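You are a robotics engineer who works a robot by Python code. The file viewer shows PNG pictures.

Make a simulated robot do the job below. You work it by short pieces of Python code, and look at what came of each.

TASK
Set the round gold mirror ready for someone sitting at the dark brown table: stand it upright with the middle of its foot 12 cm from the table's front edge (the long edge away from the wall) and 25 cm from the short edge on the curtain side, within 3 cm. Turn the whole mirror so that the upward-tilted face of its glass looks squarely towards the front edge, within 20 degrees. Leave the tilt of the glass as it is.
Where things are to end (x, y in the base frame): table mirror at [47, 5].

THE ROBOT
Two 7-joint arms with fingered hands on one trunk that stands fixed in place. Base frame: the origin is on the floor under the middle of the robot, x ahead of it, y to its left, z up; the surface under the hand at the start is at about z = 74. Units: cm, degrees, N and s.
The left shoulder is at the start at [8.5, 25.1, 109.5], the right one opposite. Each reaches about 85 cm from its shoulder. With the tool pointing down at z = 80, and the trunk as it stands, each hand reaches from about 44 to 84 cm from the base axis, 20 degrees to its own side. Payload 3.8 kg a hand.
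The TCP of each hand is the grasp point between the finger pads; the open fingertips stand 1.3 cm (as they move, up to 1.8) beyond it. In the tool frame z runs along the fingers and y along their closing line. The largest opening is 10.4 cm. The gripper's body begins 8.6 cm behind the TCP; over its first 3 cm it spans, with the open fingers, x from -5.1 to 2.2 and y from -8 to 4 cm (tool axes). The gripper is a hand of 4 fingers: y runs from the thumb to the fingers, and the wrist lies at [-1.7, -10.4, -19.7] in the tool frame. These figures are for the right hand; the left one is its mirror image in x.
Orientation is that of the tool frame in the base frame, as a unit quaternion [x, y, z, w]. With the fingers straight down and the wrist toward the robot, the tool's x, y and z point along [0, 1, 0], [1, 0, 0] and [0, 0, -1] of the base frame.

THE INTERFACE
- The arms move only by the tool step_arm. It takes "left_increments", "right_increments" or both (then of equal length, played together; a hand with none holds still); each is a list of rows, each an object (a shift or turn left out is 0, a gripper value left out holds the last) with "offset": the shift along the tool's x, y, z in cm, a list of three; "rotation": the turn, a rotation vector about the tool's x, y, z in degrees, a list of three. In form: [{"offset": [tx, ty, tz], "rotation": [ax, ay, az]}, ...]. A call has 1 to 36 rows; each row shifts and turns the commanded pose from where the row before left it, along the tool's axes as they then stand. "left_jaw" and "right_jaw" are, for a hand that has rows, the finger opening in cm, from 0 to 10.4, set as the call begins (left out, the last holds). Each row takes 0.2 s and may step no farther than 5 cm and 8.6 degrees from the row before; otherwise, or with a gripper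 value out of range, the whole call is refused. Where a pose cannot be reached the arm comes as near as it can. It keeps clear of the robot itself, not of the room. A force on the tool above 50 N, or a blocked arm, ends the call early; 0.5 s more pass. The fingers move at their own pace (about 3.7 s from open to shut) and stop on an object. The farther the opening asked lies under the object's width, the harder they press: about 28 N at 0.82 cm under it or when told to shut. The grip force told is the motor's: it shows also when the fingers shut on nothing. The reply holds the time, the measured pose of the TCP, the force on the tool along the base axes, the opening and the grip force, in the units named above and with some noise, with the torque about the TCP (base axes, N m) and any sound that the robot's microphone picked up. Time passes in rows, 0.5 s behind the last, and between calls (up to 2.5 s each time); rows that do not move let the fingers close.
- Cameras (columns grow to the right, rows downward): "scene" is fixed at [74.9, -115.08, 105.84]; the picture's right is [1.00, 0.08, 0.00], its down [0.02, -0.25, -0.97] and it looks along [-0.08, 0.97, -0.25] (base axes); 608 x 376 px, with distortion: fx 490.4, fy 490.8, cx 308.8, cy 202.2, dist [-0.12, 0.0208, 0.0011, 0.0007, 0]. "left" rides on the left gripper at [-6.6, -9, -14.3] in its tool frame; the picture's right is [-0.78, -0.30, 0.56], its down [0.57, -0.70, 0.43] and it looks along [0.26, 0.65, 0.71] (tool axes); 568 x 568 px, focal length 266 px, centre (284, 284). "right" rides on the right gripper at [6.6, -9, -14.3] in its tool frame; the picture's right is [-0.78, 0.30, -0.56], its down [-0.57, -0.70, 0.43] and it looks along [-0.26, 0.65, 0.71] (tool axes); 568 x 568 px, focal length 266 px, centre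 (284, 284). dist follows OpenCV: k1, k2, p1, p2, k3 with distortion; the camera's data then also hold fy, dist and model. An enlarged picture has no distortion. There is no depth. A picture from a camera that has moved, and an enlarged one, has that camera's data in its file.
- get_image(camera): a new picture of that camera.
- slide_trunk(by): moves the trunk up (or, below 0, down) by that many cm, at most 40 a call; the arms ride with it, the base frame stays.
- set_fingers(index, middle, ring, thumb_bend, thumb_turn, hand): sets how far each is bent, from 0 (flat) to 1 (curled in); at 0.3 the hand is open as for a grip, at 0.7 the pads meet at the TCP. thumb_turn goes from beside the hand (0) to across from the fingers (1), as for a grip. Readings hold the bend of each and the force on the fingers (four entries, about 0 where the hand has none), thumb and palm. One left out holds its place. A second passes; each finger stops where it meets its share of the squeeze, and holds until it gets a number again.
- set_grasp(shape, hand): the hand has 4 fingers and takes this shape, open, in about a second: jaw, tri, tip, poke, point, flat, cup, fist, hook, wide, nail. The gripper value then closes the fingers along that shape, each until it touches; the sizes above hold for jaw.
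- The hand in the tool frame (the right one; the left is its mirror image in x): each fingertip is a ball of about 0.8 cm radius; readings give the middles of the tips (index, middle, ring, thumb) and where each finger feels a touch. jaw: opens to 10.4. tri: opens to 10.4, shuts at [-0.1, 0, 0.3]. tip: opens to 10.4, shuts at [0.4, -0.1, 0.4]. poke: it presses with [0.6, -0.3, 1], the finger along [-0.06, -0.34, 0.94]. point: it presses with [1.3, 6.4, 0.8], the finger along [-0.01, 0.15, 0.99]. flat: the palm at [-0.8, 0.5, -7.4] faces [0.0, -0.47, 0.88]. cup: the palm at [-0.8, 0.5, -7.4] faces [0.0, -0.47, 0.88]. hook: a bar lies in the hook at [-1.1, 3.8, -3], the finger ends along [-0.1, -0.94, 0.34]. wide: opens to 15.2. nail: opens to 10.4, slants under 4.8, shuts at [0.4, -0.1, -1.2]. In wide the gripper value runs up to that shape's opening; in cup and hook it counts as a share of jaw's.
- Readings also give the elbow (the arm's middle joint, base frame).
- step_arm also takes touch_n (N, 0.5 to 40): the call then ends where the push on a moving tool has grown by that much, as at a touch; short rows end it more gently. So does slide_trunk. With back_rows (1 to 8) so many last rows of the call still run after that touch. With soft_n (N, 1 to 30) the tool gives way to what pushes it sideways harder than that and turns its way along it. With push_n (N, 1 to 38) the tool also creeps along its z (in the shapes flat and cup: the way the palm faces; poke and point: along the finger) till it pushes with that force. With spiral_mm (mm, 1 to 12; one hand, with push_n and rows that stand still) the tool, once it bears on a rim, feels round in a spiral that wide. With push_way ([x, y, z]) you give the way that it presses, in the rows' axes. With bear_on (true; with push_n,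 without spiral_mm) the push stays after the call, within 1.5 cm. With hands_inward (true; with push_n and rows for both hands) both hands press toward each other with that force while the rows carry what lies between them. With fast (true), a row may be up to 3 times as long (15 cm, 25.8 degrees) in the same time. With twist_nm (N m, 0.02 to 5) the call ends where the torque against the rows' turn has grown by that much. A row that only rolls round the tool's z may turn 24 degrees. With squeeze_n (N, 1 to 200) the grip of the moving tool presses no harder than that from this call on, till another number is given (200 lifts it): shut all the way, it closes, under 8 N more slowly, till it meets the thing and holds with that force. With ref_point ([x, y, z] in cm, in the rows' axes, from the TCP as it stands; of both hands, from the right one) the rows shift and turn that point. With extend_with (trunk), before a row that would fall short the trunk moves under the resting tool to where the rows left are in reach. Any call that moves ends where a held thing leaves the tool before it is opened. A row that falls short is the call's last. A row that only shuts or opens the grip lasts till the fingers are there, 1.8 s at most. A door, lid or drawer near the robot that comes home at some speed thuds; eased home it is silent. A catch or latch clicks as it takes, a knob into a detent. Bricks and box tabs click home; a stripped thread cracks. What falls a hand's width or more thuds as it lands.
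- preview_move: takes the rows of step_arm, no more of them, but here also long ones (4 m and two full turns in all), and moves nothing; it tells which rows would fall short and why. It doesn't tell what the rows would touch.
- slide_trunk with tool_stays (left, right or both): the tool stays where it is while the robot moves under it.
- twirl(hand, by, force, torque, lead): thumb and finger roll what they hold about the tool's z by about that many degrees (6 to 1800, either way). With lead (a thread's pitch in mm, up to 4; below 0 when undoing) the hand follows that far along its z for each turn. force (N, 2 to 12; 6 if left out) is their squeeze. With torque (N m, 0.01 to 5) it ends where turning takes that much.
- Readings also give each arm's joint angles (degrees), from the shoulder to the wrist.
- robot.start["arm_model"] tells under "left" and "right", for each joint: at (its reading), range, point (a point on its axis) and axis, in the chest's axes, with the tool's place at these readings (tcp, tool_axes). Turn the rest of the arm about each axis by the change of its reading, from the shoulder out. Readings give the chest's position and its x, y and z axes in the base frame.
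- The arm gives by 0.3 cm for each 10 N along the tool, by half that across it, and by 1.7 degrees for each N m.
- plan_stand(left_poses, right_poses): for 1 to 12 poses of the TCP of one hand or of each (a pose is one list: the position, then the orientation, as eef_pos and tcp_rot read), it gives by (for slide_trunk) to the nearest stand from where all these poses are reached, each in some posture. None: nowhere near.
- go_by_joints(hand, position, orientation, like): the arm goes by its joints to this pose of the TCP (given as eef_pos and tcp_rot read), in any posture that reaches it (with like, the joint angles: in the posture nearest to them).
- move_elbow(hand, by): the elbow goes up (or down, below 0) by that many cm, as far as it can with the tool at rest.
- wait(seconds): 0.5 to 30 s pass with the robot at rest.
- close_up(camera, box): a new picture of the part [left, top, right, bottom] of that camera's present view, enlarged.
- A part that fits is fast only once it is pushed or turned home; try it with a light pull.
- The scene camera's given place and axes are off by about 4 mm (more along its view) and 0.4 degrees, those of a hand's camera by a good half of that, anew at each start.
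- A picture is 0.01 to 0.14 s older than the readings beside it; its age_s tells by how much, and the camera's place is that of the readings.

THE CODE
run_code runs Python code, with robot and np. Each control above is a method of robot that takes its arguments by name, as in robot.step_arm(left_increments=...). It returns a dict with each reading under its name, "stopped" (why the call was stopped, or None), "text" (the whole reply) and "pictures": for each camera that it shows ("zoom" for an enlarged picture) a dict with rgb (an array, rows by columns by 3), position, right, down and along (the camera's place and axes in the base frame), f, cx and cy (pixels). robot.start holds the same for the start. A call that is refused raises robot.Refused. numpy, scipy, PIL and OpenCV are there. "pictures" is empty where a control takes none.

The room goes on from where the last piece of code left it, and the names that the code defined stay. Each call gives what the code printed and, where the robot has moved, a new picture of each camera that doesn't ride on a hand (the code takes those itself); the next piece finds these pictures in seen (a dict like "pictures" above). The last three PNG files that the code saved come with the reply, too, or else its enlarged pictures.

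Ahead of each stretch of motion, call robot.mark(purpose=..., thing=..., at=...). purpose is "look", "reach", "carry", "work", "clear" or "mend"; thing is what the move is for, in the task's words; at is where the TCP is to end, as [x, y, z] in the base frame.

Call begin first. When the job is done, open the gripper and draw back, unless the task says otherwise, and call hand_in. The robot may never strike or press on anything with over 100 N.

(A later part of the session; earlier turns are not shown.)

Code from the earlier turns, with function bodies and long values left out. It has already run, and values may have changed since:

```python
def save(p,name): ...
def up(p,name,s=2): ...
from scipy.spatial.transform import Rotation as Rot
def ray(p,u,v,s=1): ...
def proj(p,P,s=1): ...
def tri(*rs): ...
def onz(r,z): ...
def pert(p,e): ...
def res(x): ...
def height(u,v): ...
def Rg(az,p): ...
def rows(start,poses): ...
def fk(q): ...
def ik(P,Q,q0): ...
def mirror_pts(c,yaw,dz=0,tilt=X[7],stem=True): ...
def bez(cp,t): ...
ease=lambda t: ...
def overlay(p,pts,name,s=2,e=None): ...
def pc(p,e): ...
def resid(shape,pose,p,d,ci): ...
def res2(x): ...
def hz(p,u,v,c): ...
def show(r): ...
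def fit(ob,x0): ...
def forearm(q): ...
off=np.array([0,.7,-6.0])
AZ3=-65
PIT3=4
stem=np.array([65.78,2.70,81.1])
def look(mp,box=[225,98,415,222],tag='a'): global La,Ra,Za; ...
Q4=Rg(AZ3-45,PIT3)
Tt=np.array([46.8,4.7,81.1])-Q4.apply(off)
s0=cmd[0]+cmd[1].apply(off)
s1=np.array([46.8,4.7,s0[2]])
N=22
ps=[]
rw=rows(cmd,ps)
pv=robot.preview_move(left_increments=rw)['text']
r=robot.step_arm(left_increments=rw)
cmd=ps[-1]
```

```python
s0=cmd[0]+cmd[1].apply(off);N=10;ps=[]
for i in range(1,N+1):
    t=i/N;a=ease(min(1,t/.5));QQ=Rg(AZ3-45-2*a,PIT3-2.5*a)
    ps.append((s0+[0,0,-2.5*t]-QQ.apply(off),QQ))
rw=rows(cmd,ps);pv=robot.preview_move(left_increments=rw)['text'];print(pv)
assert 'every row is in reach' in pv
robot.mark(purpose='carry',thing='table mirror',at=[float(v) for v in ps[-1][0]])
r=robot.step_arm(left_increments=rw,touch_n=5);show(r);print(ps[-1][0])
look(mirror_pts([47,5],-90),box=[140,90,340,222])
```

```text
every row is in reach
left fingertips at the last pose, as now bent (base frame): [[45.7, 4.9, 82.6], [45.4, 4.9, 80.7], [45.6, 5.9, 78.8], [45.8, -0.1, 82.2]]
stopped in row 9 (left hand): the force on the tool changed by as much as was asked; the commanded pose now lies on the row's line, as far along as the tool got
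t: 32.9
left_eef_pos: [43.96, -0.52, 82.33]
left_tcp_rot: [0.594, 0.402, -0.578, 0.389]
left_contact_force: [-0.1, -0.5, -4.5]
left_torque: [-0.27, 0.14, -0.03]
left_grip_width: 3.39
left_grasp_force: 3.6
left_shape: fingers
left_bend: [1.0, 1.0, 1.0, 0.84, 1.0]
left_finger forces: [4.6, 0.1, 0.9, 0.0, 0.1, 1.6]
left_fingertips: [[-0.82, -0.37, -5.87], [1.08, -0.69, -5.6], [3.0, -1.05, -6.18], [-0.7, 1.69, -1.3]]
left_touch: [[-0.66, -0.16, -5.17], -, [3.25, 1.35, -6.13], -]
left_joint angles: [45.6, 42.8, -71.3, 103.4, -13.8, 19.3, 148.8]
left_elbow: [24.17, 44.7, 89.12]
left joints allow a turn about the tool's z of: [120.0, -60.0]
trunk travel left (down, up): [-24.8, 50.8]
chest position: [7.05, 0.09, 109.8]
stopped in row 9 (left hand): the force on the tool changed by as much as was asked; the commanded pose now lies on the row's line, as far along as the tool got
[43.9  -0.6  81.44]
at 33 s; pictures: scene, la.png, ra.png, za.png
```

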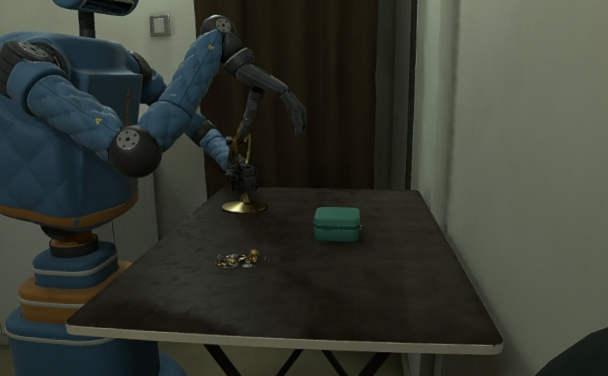

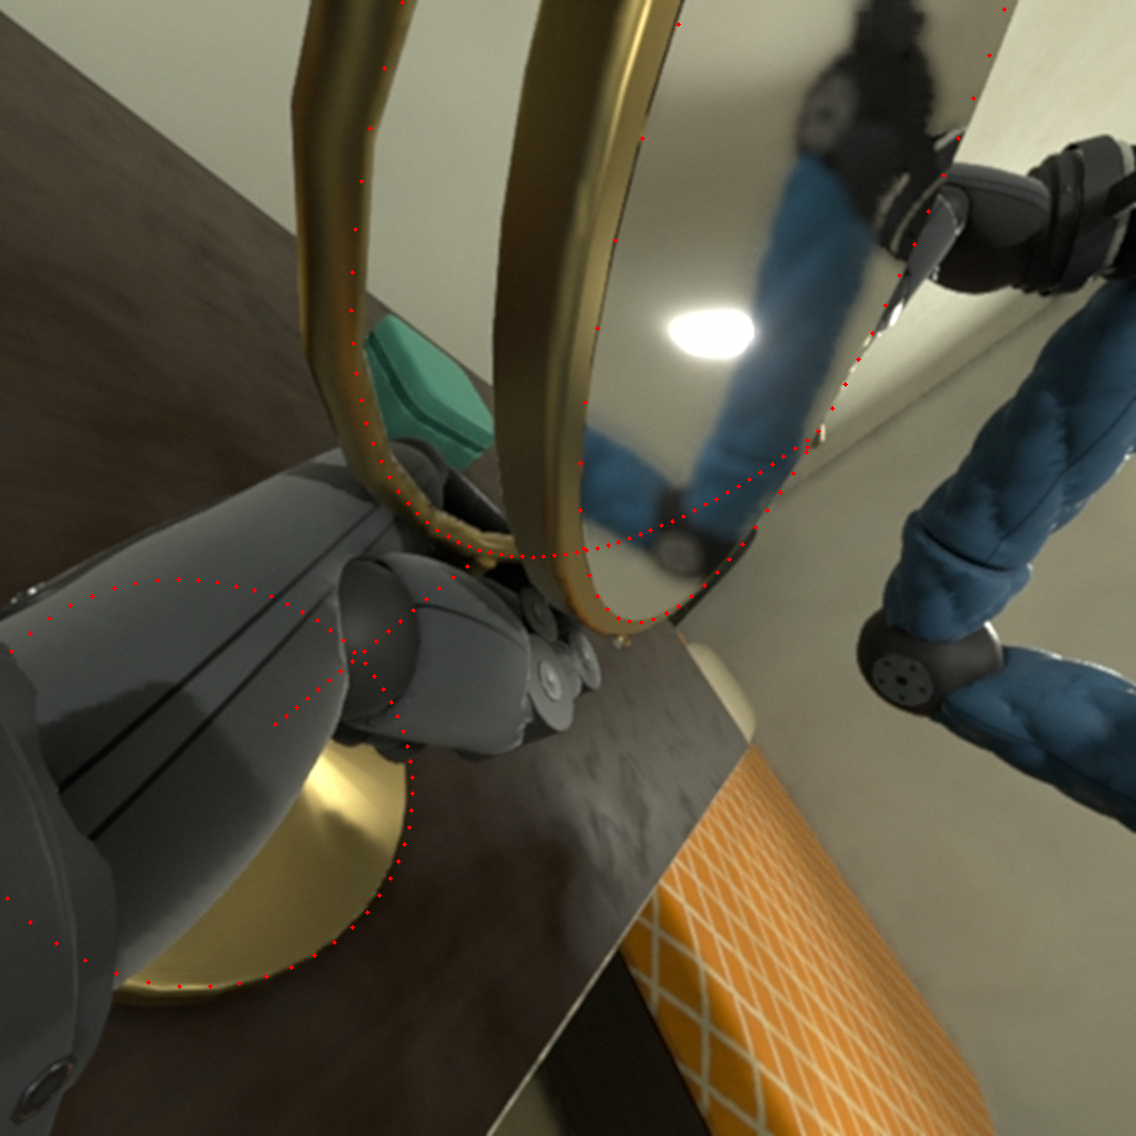

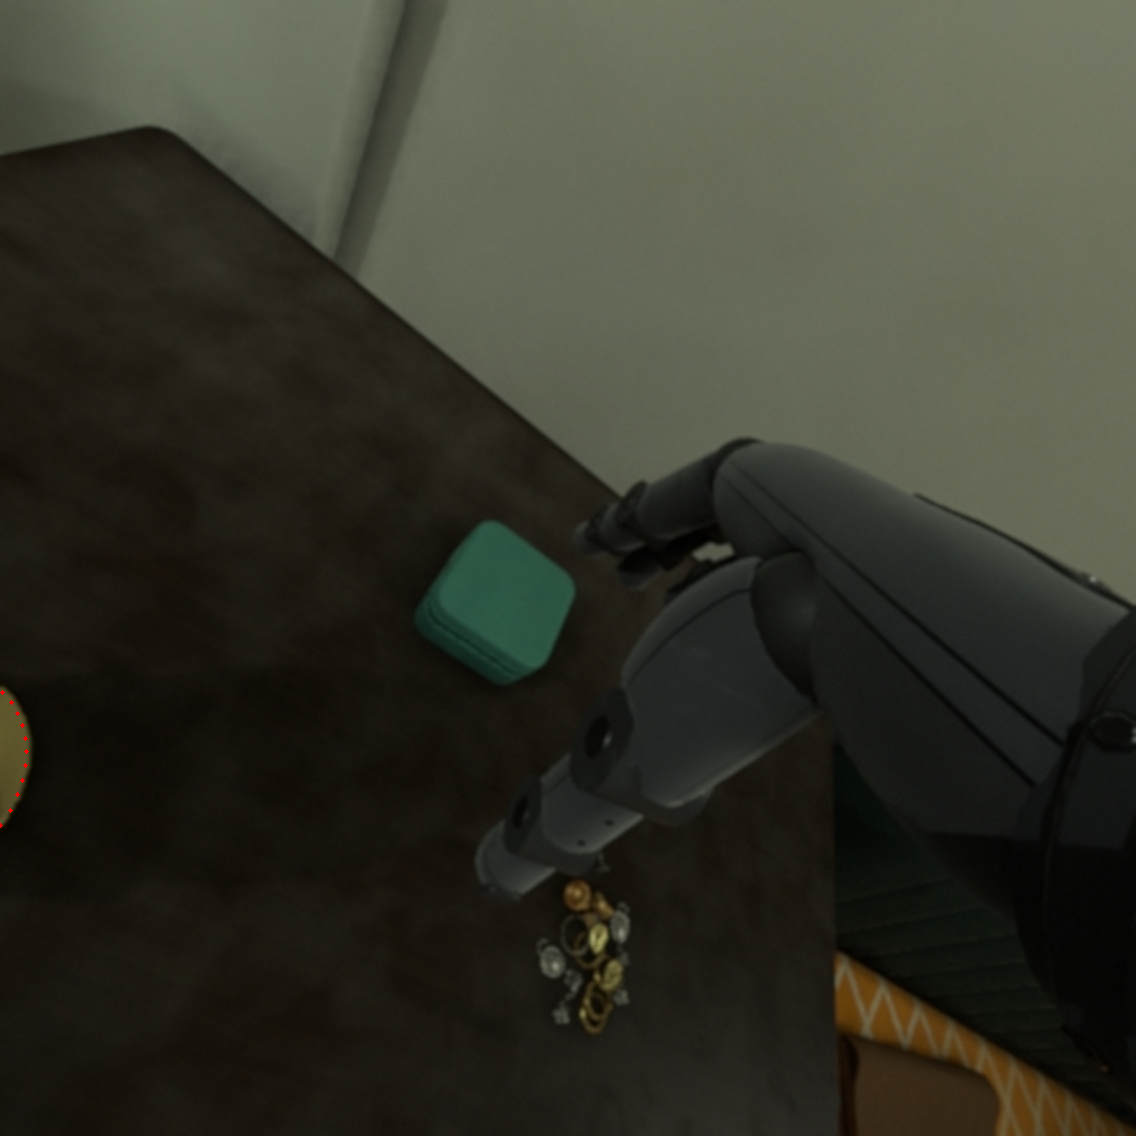

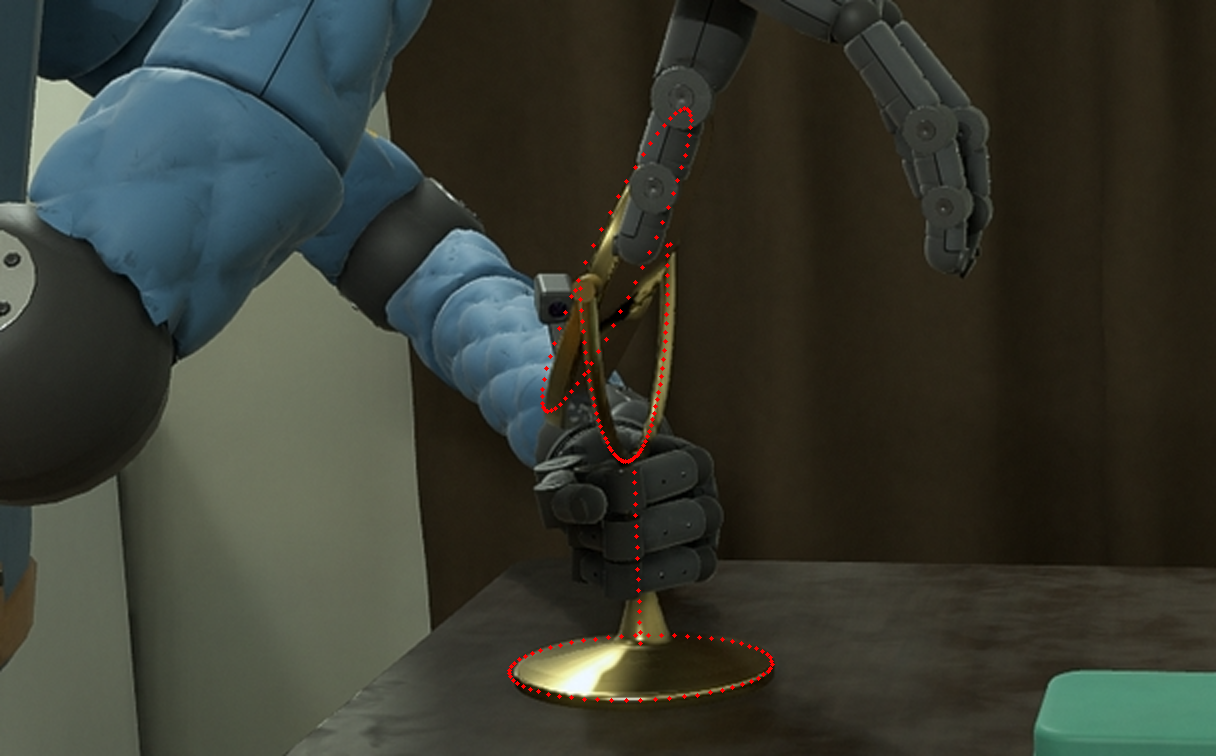

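```python
cmd=(np.array(r['left_eef_pos']),ps[-1][1])
ps=[(cmd[0]+[0,0,-d],cmd[1]) for d in(.25,.5,.7)]
r=robot.step_arm(left_increments=rows(cmd,ps));cmd=ps[-1];show(r)
assert r['stopped'] is None and r['left_contact_force'][2]>-2.5
robot.mark(purpose='clear',thing='table mirror',at=[float(v) for v in cmd[0]+[0,0,-.4]])
ps=[(cmd[0]+[0,0,-d],cmd[1]) for d in(.15,.3,.4,.4,.4,.4,.4,.4,.4,.4)]
r=robot.step_arm(left_increments=rows(cmd,ps),left_jaw=7);cmd=ps[-1];show(r)
look(mirror_pts([47,5],-90),box=[140,90,340,222])
```

```text
stopped in row 3 (left hand): the held thing left the tool; the commanded pose is now the measured one
t: 34.0
left_eef_pos: [43.89, -0.56, 81.76]
left_tcp_rot: [0.593, 0.403, -0.58, 0.387]
left_contact_force: [-1.2, -0.3, 1.3]
left_torque: [0.05, -0.1, 0.02]
left_grip_width: 3.36
left_grasp_force: 1.6
left_shape: fingers
left_bend: [1.0, 1.0, 1.0, 0.85, 1.0]
left_finger forces: [2.0, 0.0, 0.5, 0.1, 0.1, 0.1]
left_fingertips: [[-0.8, -0.21, -5.83], [1.08, -0.69, -5.6], [2.92, -0.83, -6.22], [-0.7, 1.69, -1.3]]
left_touch: [[-0.75, -0.18, -5.05], -, [3.31, 1.48, -6.21], -]
left_joint angles: [45.0, 42.3, -71.3, 102.3, -13.7, 19.9, 148.2]
left_elbow: [24.28, 44.83, 89.02]
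left joints allow a turn about the tool's z of: [120.0, -60.0]
trunk travel left (down, up): [-24.8, 50.8]
chest position: [7.01, 0.08, 109.81]
stopped in row 3 (left hand): the held thing left the tool; the commanded pose is now the measured one
Traceback (most recent call last):
  File "code27", line 5, in <module>
    assert r['stopped'] is None and r['left_contact_force'][2]>-2.5
           ^^^^^^^^^^^^^^^^^^^^^^^^^^^^^^^^^^^^^^^^^^^^^^^^^^^^^^^^
AssertionError
at 34 s; pictures: scene
```

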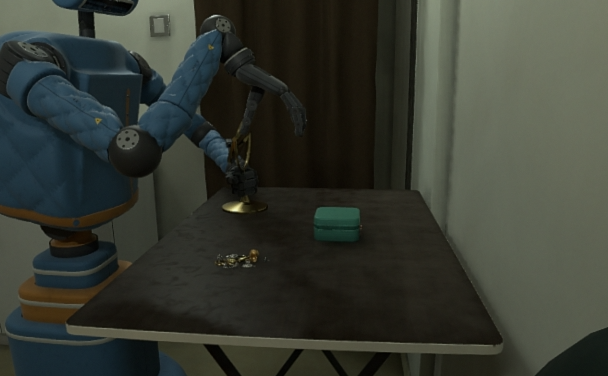

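```python
cmd=(np.array(r['left_eef_pos']),Rot.from_quat(r['left_tcp_rot']))
robot.mark(purpose='clear',thing='table mirror',at=[float(v) for v in cmd[0]+[0,0,-.6]])
ps=[(cmd[0]+[0,0,-d],cmd[1]) for d in(.15,.3,.45,.6,.6,.6,.6,.6,.6,.6)]
r=robot.step_arm(left_increments=rows(cmd,ps),left_jaw=7);cmd=ps[-1];show(r)
look(mirror_pts([47,5],-90),box=[140,90,340,222])
```

```text
None
t: 36.2
left_eef_pos: [43.84, -0.62, 81.12]
left_tcp_rot: [0.592, 0.404, -0.58, 0.387]
left_contact_force: [0.3, 0.0, 0.3]
left_mean force: [0.19, 0.06, 0.22]
left_torque: [-0.03, -0.02, 0.02]
left_grip_width: 7.07
left_grasp_force: 0.1
left_shape: jaw
left_bend: [0.43, 0.43, 0.44, 0.42, 0.99]
left_finger forces: [0.0, 0.0, 0.0, 0.0, 0.1, 0.1]
left_fingertips: [[-1.11, 4.15, 0.4], [1.14, 4.3, 0.37], [3.27, 4.26, 0.04], [0.0, -4.39, 0.35]]
left_joint angles: [44.4, 41.9, -71.1, 101.5, -13.7, 20.5, 147.5]
left_elbow: [23.58, 44.74, 88.6]
left joints allow a turn about the tool's z of: [110.0, -60.0]
trunk travel left (down, up): [-24.8, 50.8]
chest position: [7.02, 0.09, 109.81]
at 36 s; pictures: scene, la.png, ra.png, za.png
```

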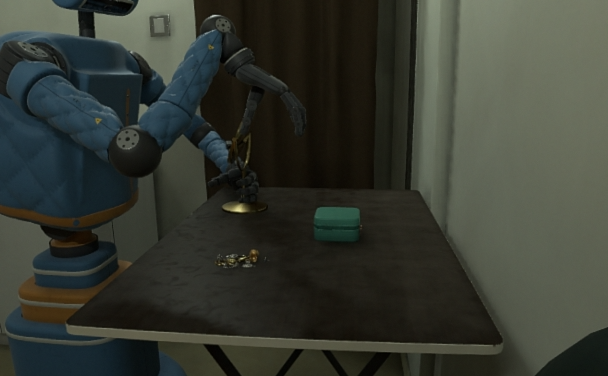

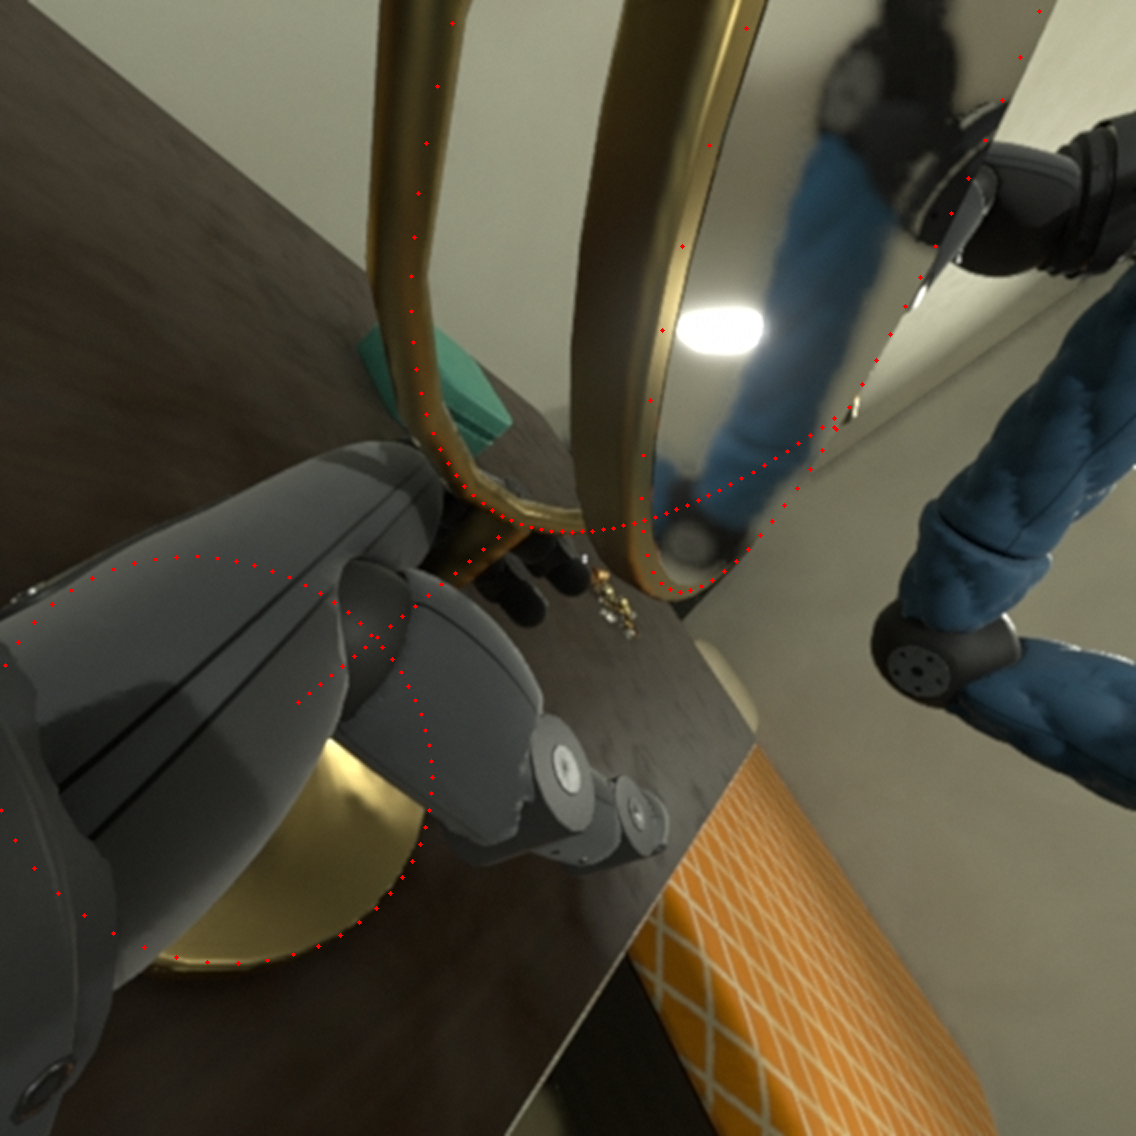

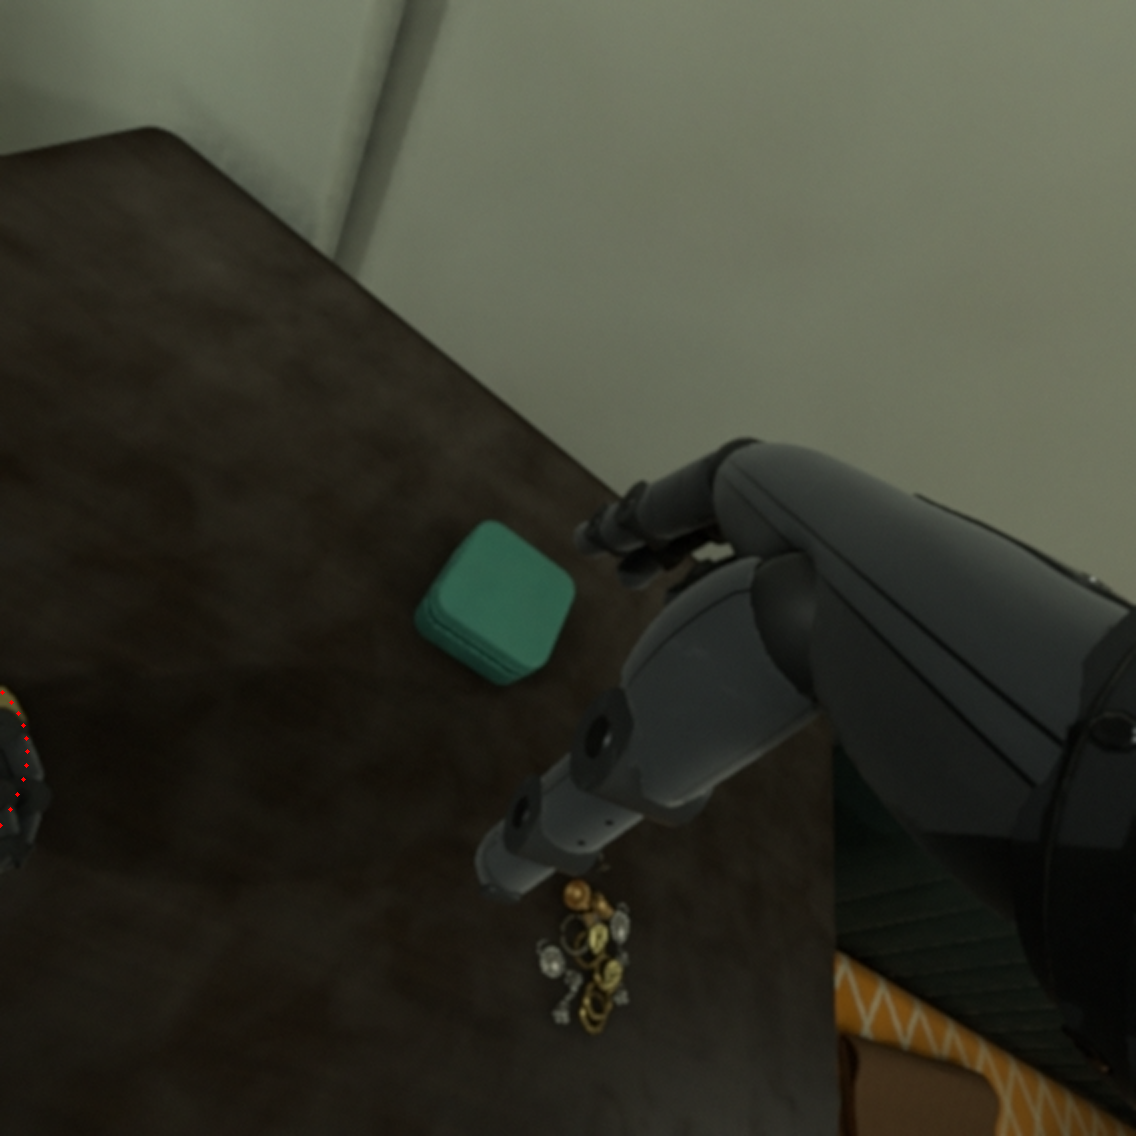

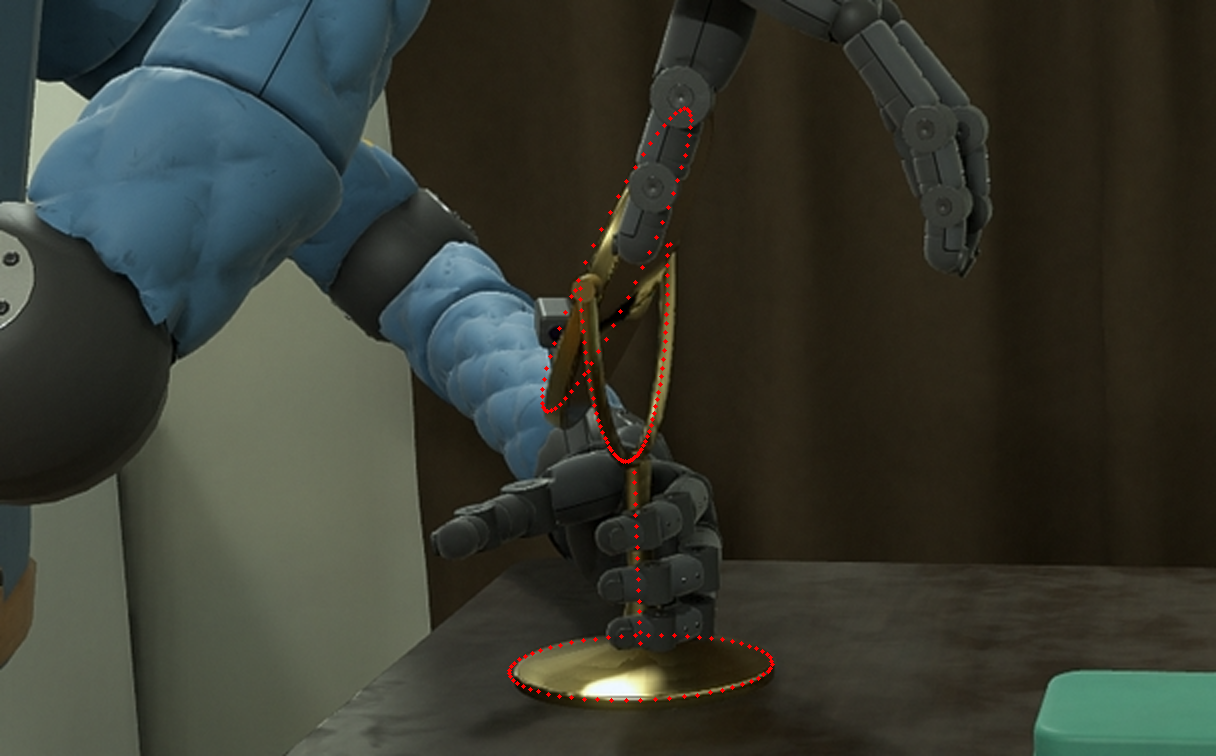

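```python
N=14;ps=[];zb=cmd[1].apply([0,0,1])
for i in range(1,N+1):
    d=23*ease(i/N);b=ease(np.clip((d-12)/11,0,1))
    ps.append((cmd[0]-zb*d+[0,0,4*b],cmd[1]))
rw=rows(cmd,ps);pv=robot.preview_move(left_increments=rw)['text'];print(pv)
assert 'every row is in reach' in pv
robot.mark(purpose='clear',thing='table mirror',at=[float(v) for v in ps[-1][0]])
r=robot.step_arm(left_increments=rw,left_jaw=10.4);cmd=ps[-1];show(r)
look(mirror_pts([47,5],-90),box=[140,90,340,222])
```

```text
every row is in reach
left fingertips at the last pose, as now bent (base frame): [[56.3, 18.7, 86.8], [56.4, 18.8, 84.6], [56.5, 19.2, 82.4], [48.4, 22.1, 85.8]]
None
t: 40.1
left_eef_pos: [52.61, 20.78, 85.92]
left_tcp_rot: [0.593, 0.403, -0.58, 0.387]
left_contact_force: [-0.3, -0.1, -0.4]
left_torque: [-0.01, 0.03, -0.01]
left_grip_width: 9.44
left_grasp_force: 0.1
left_shape: jaw
left_bend: [0.32, 0.3, 0.3, 0.35, 0.98]
left_finger forces: [0.0, 0.0, 0.0, 0.1, 0.0, 0.0]
left_fingertips: [[-1.18, 5.94, 0.34], [1.07, 5.88, 0.4], [3.58, 5.99, -0.03], [-0.08, -6.02, 0.14]]
left_joint angles: [54.8, 57.1, -67.4, 80.2, -8.1, 55.0, 155.8]
left_elbow: [23.33, 50.85, 96.14]
left joints allow a turn about the tool's z of: [70.0, -10.0]
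trunk travel left (down, up): [-24.8, 50.8]
chest position: [7.03, 0.14, 109.81]
at 40 s; pictures: scene, la.png, ra.png, za.png
```

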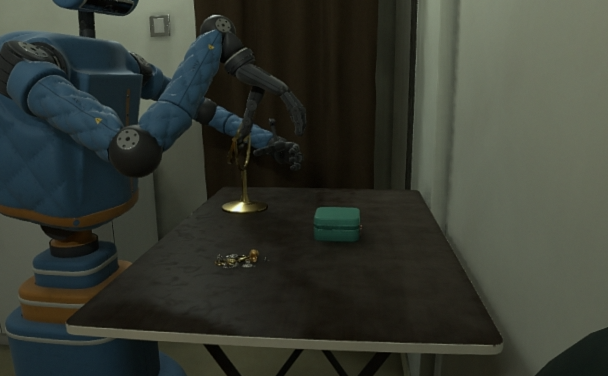

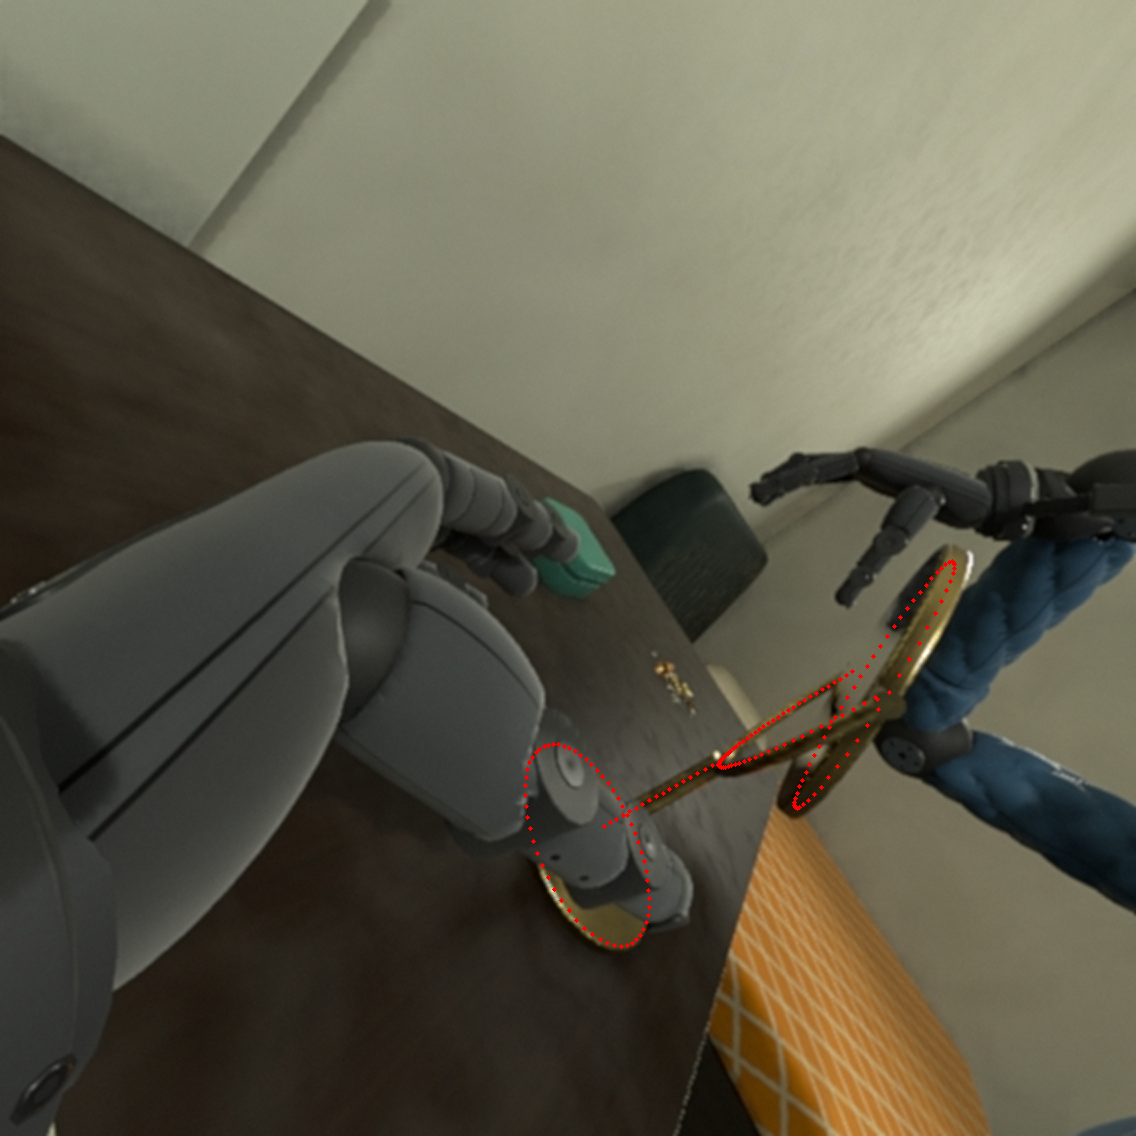

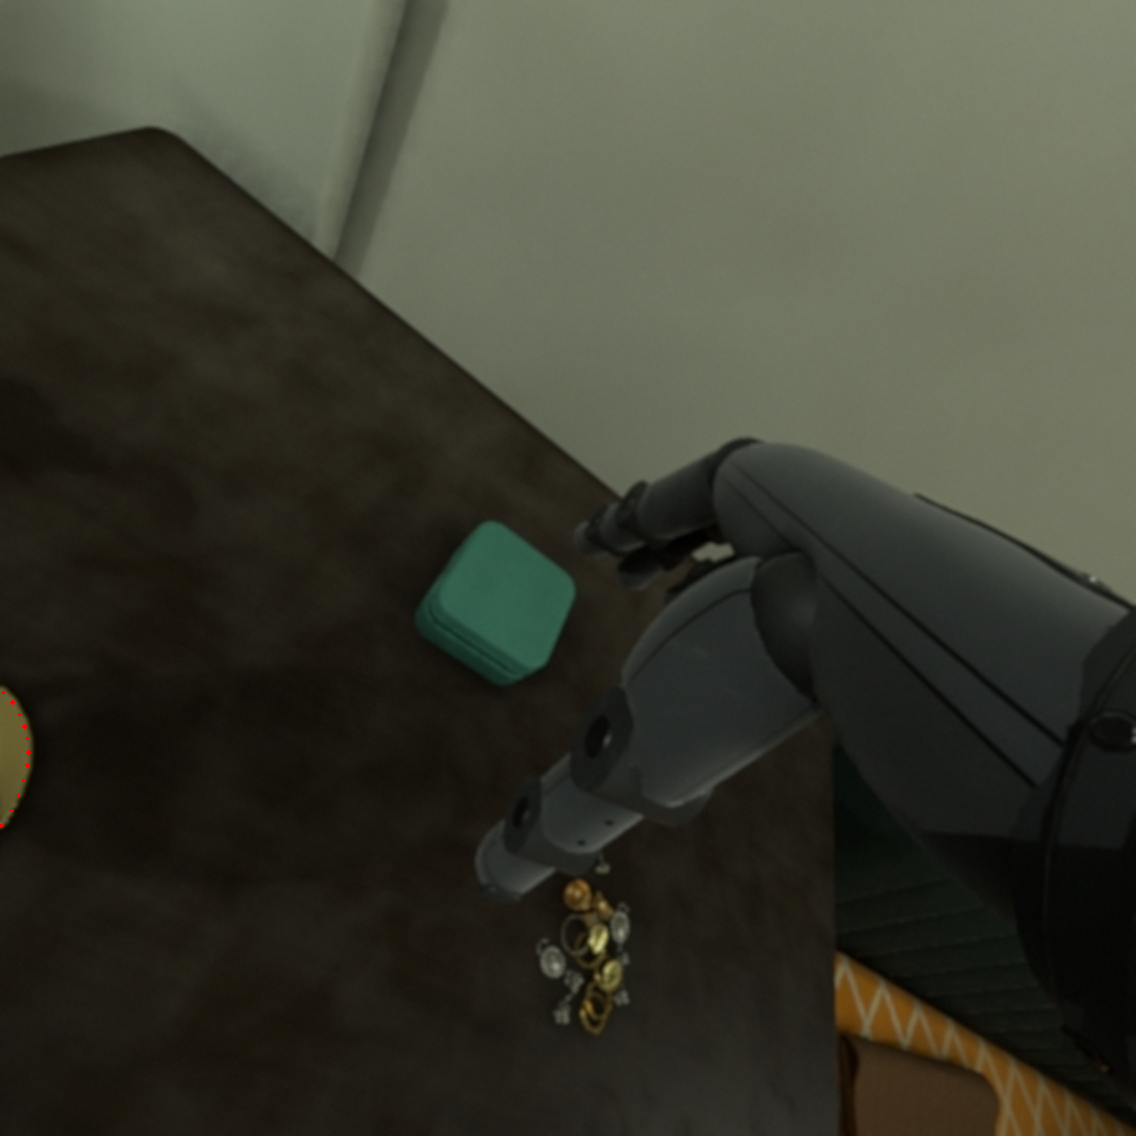

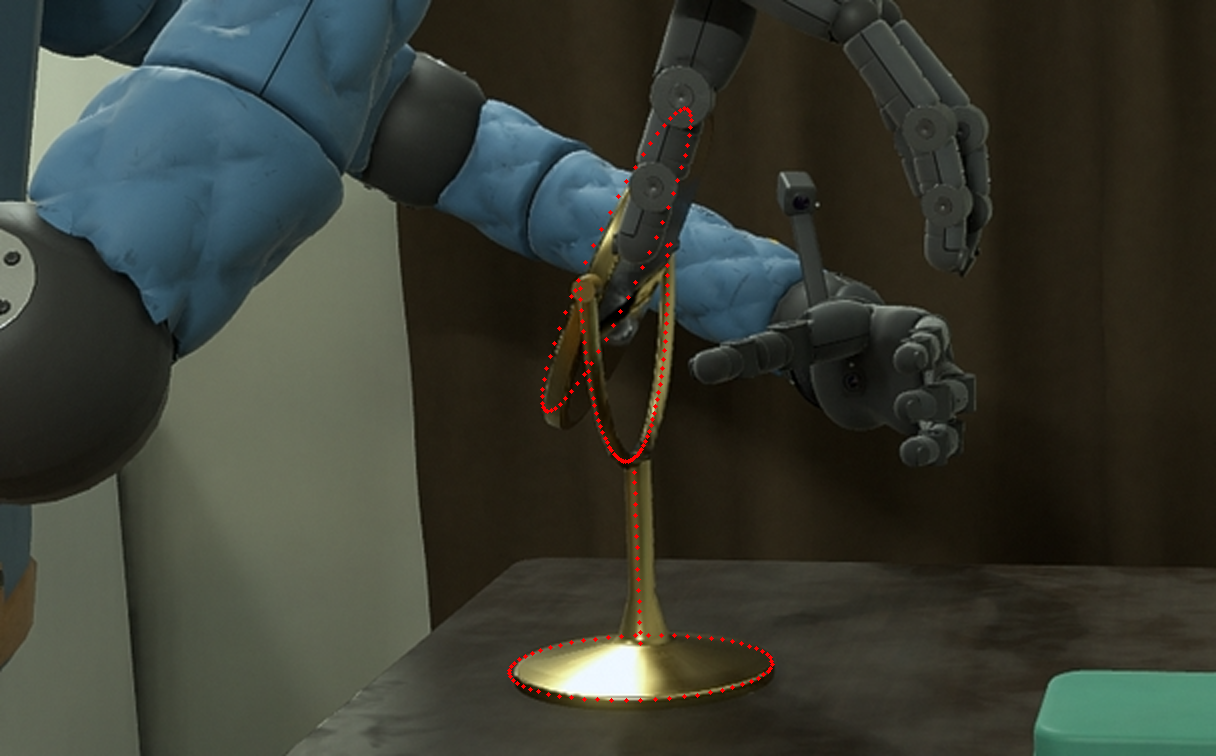

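Request:
hand_in()

```text
Handed in.
```

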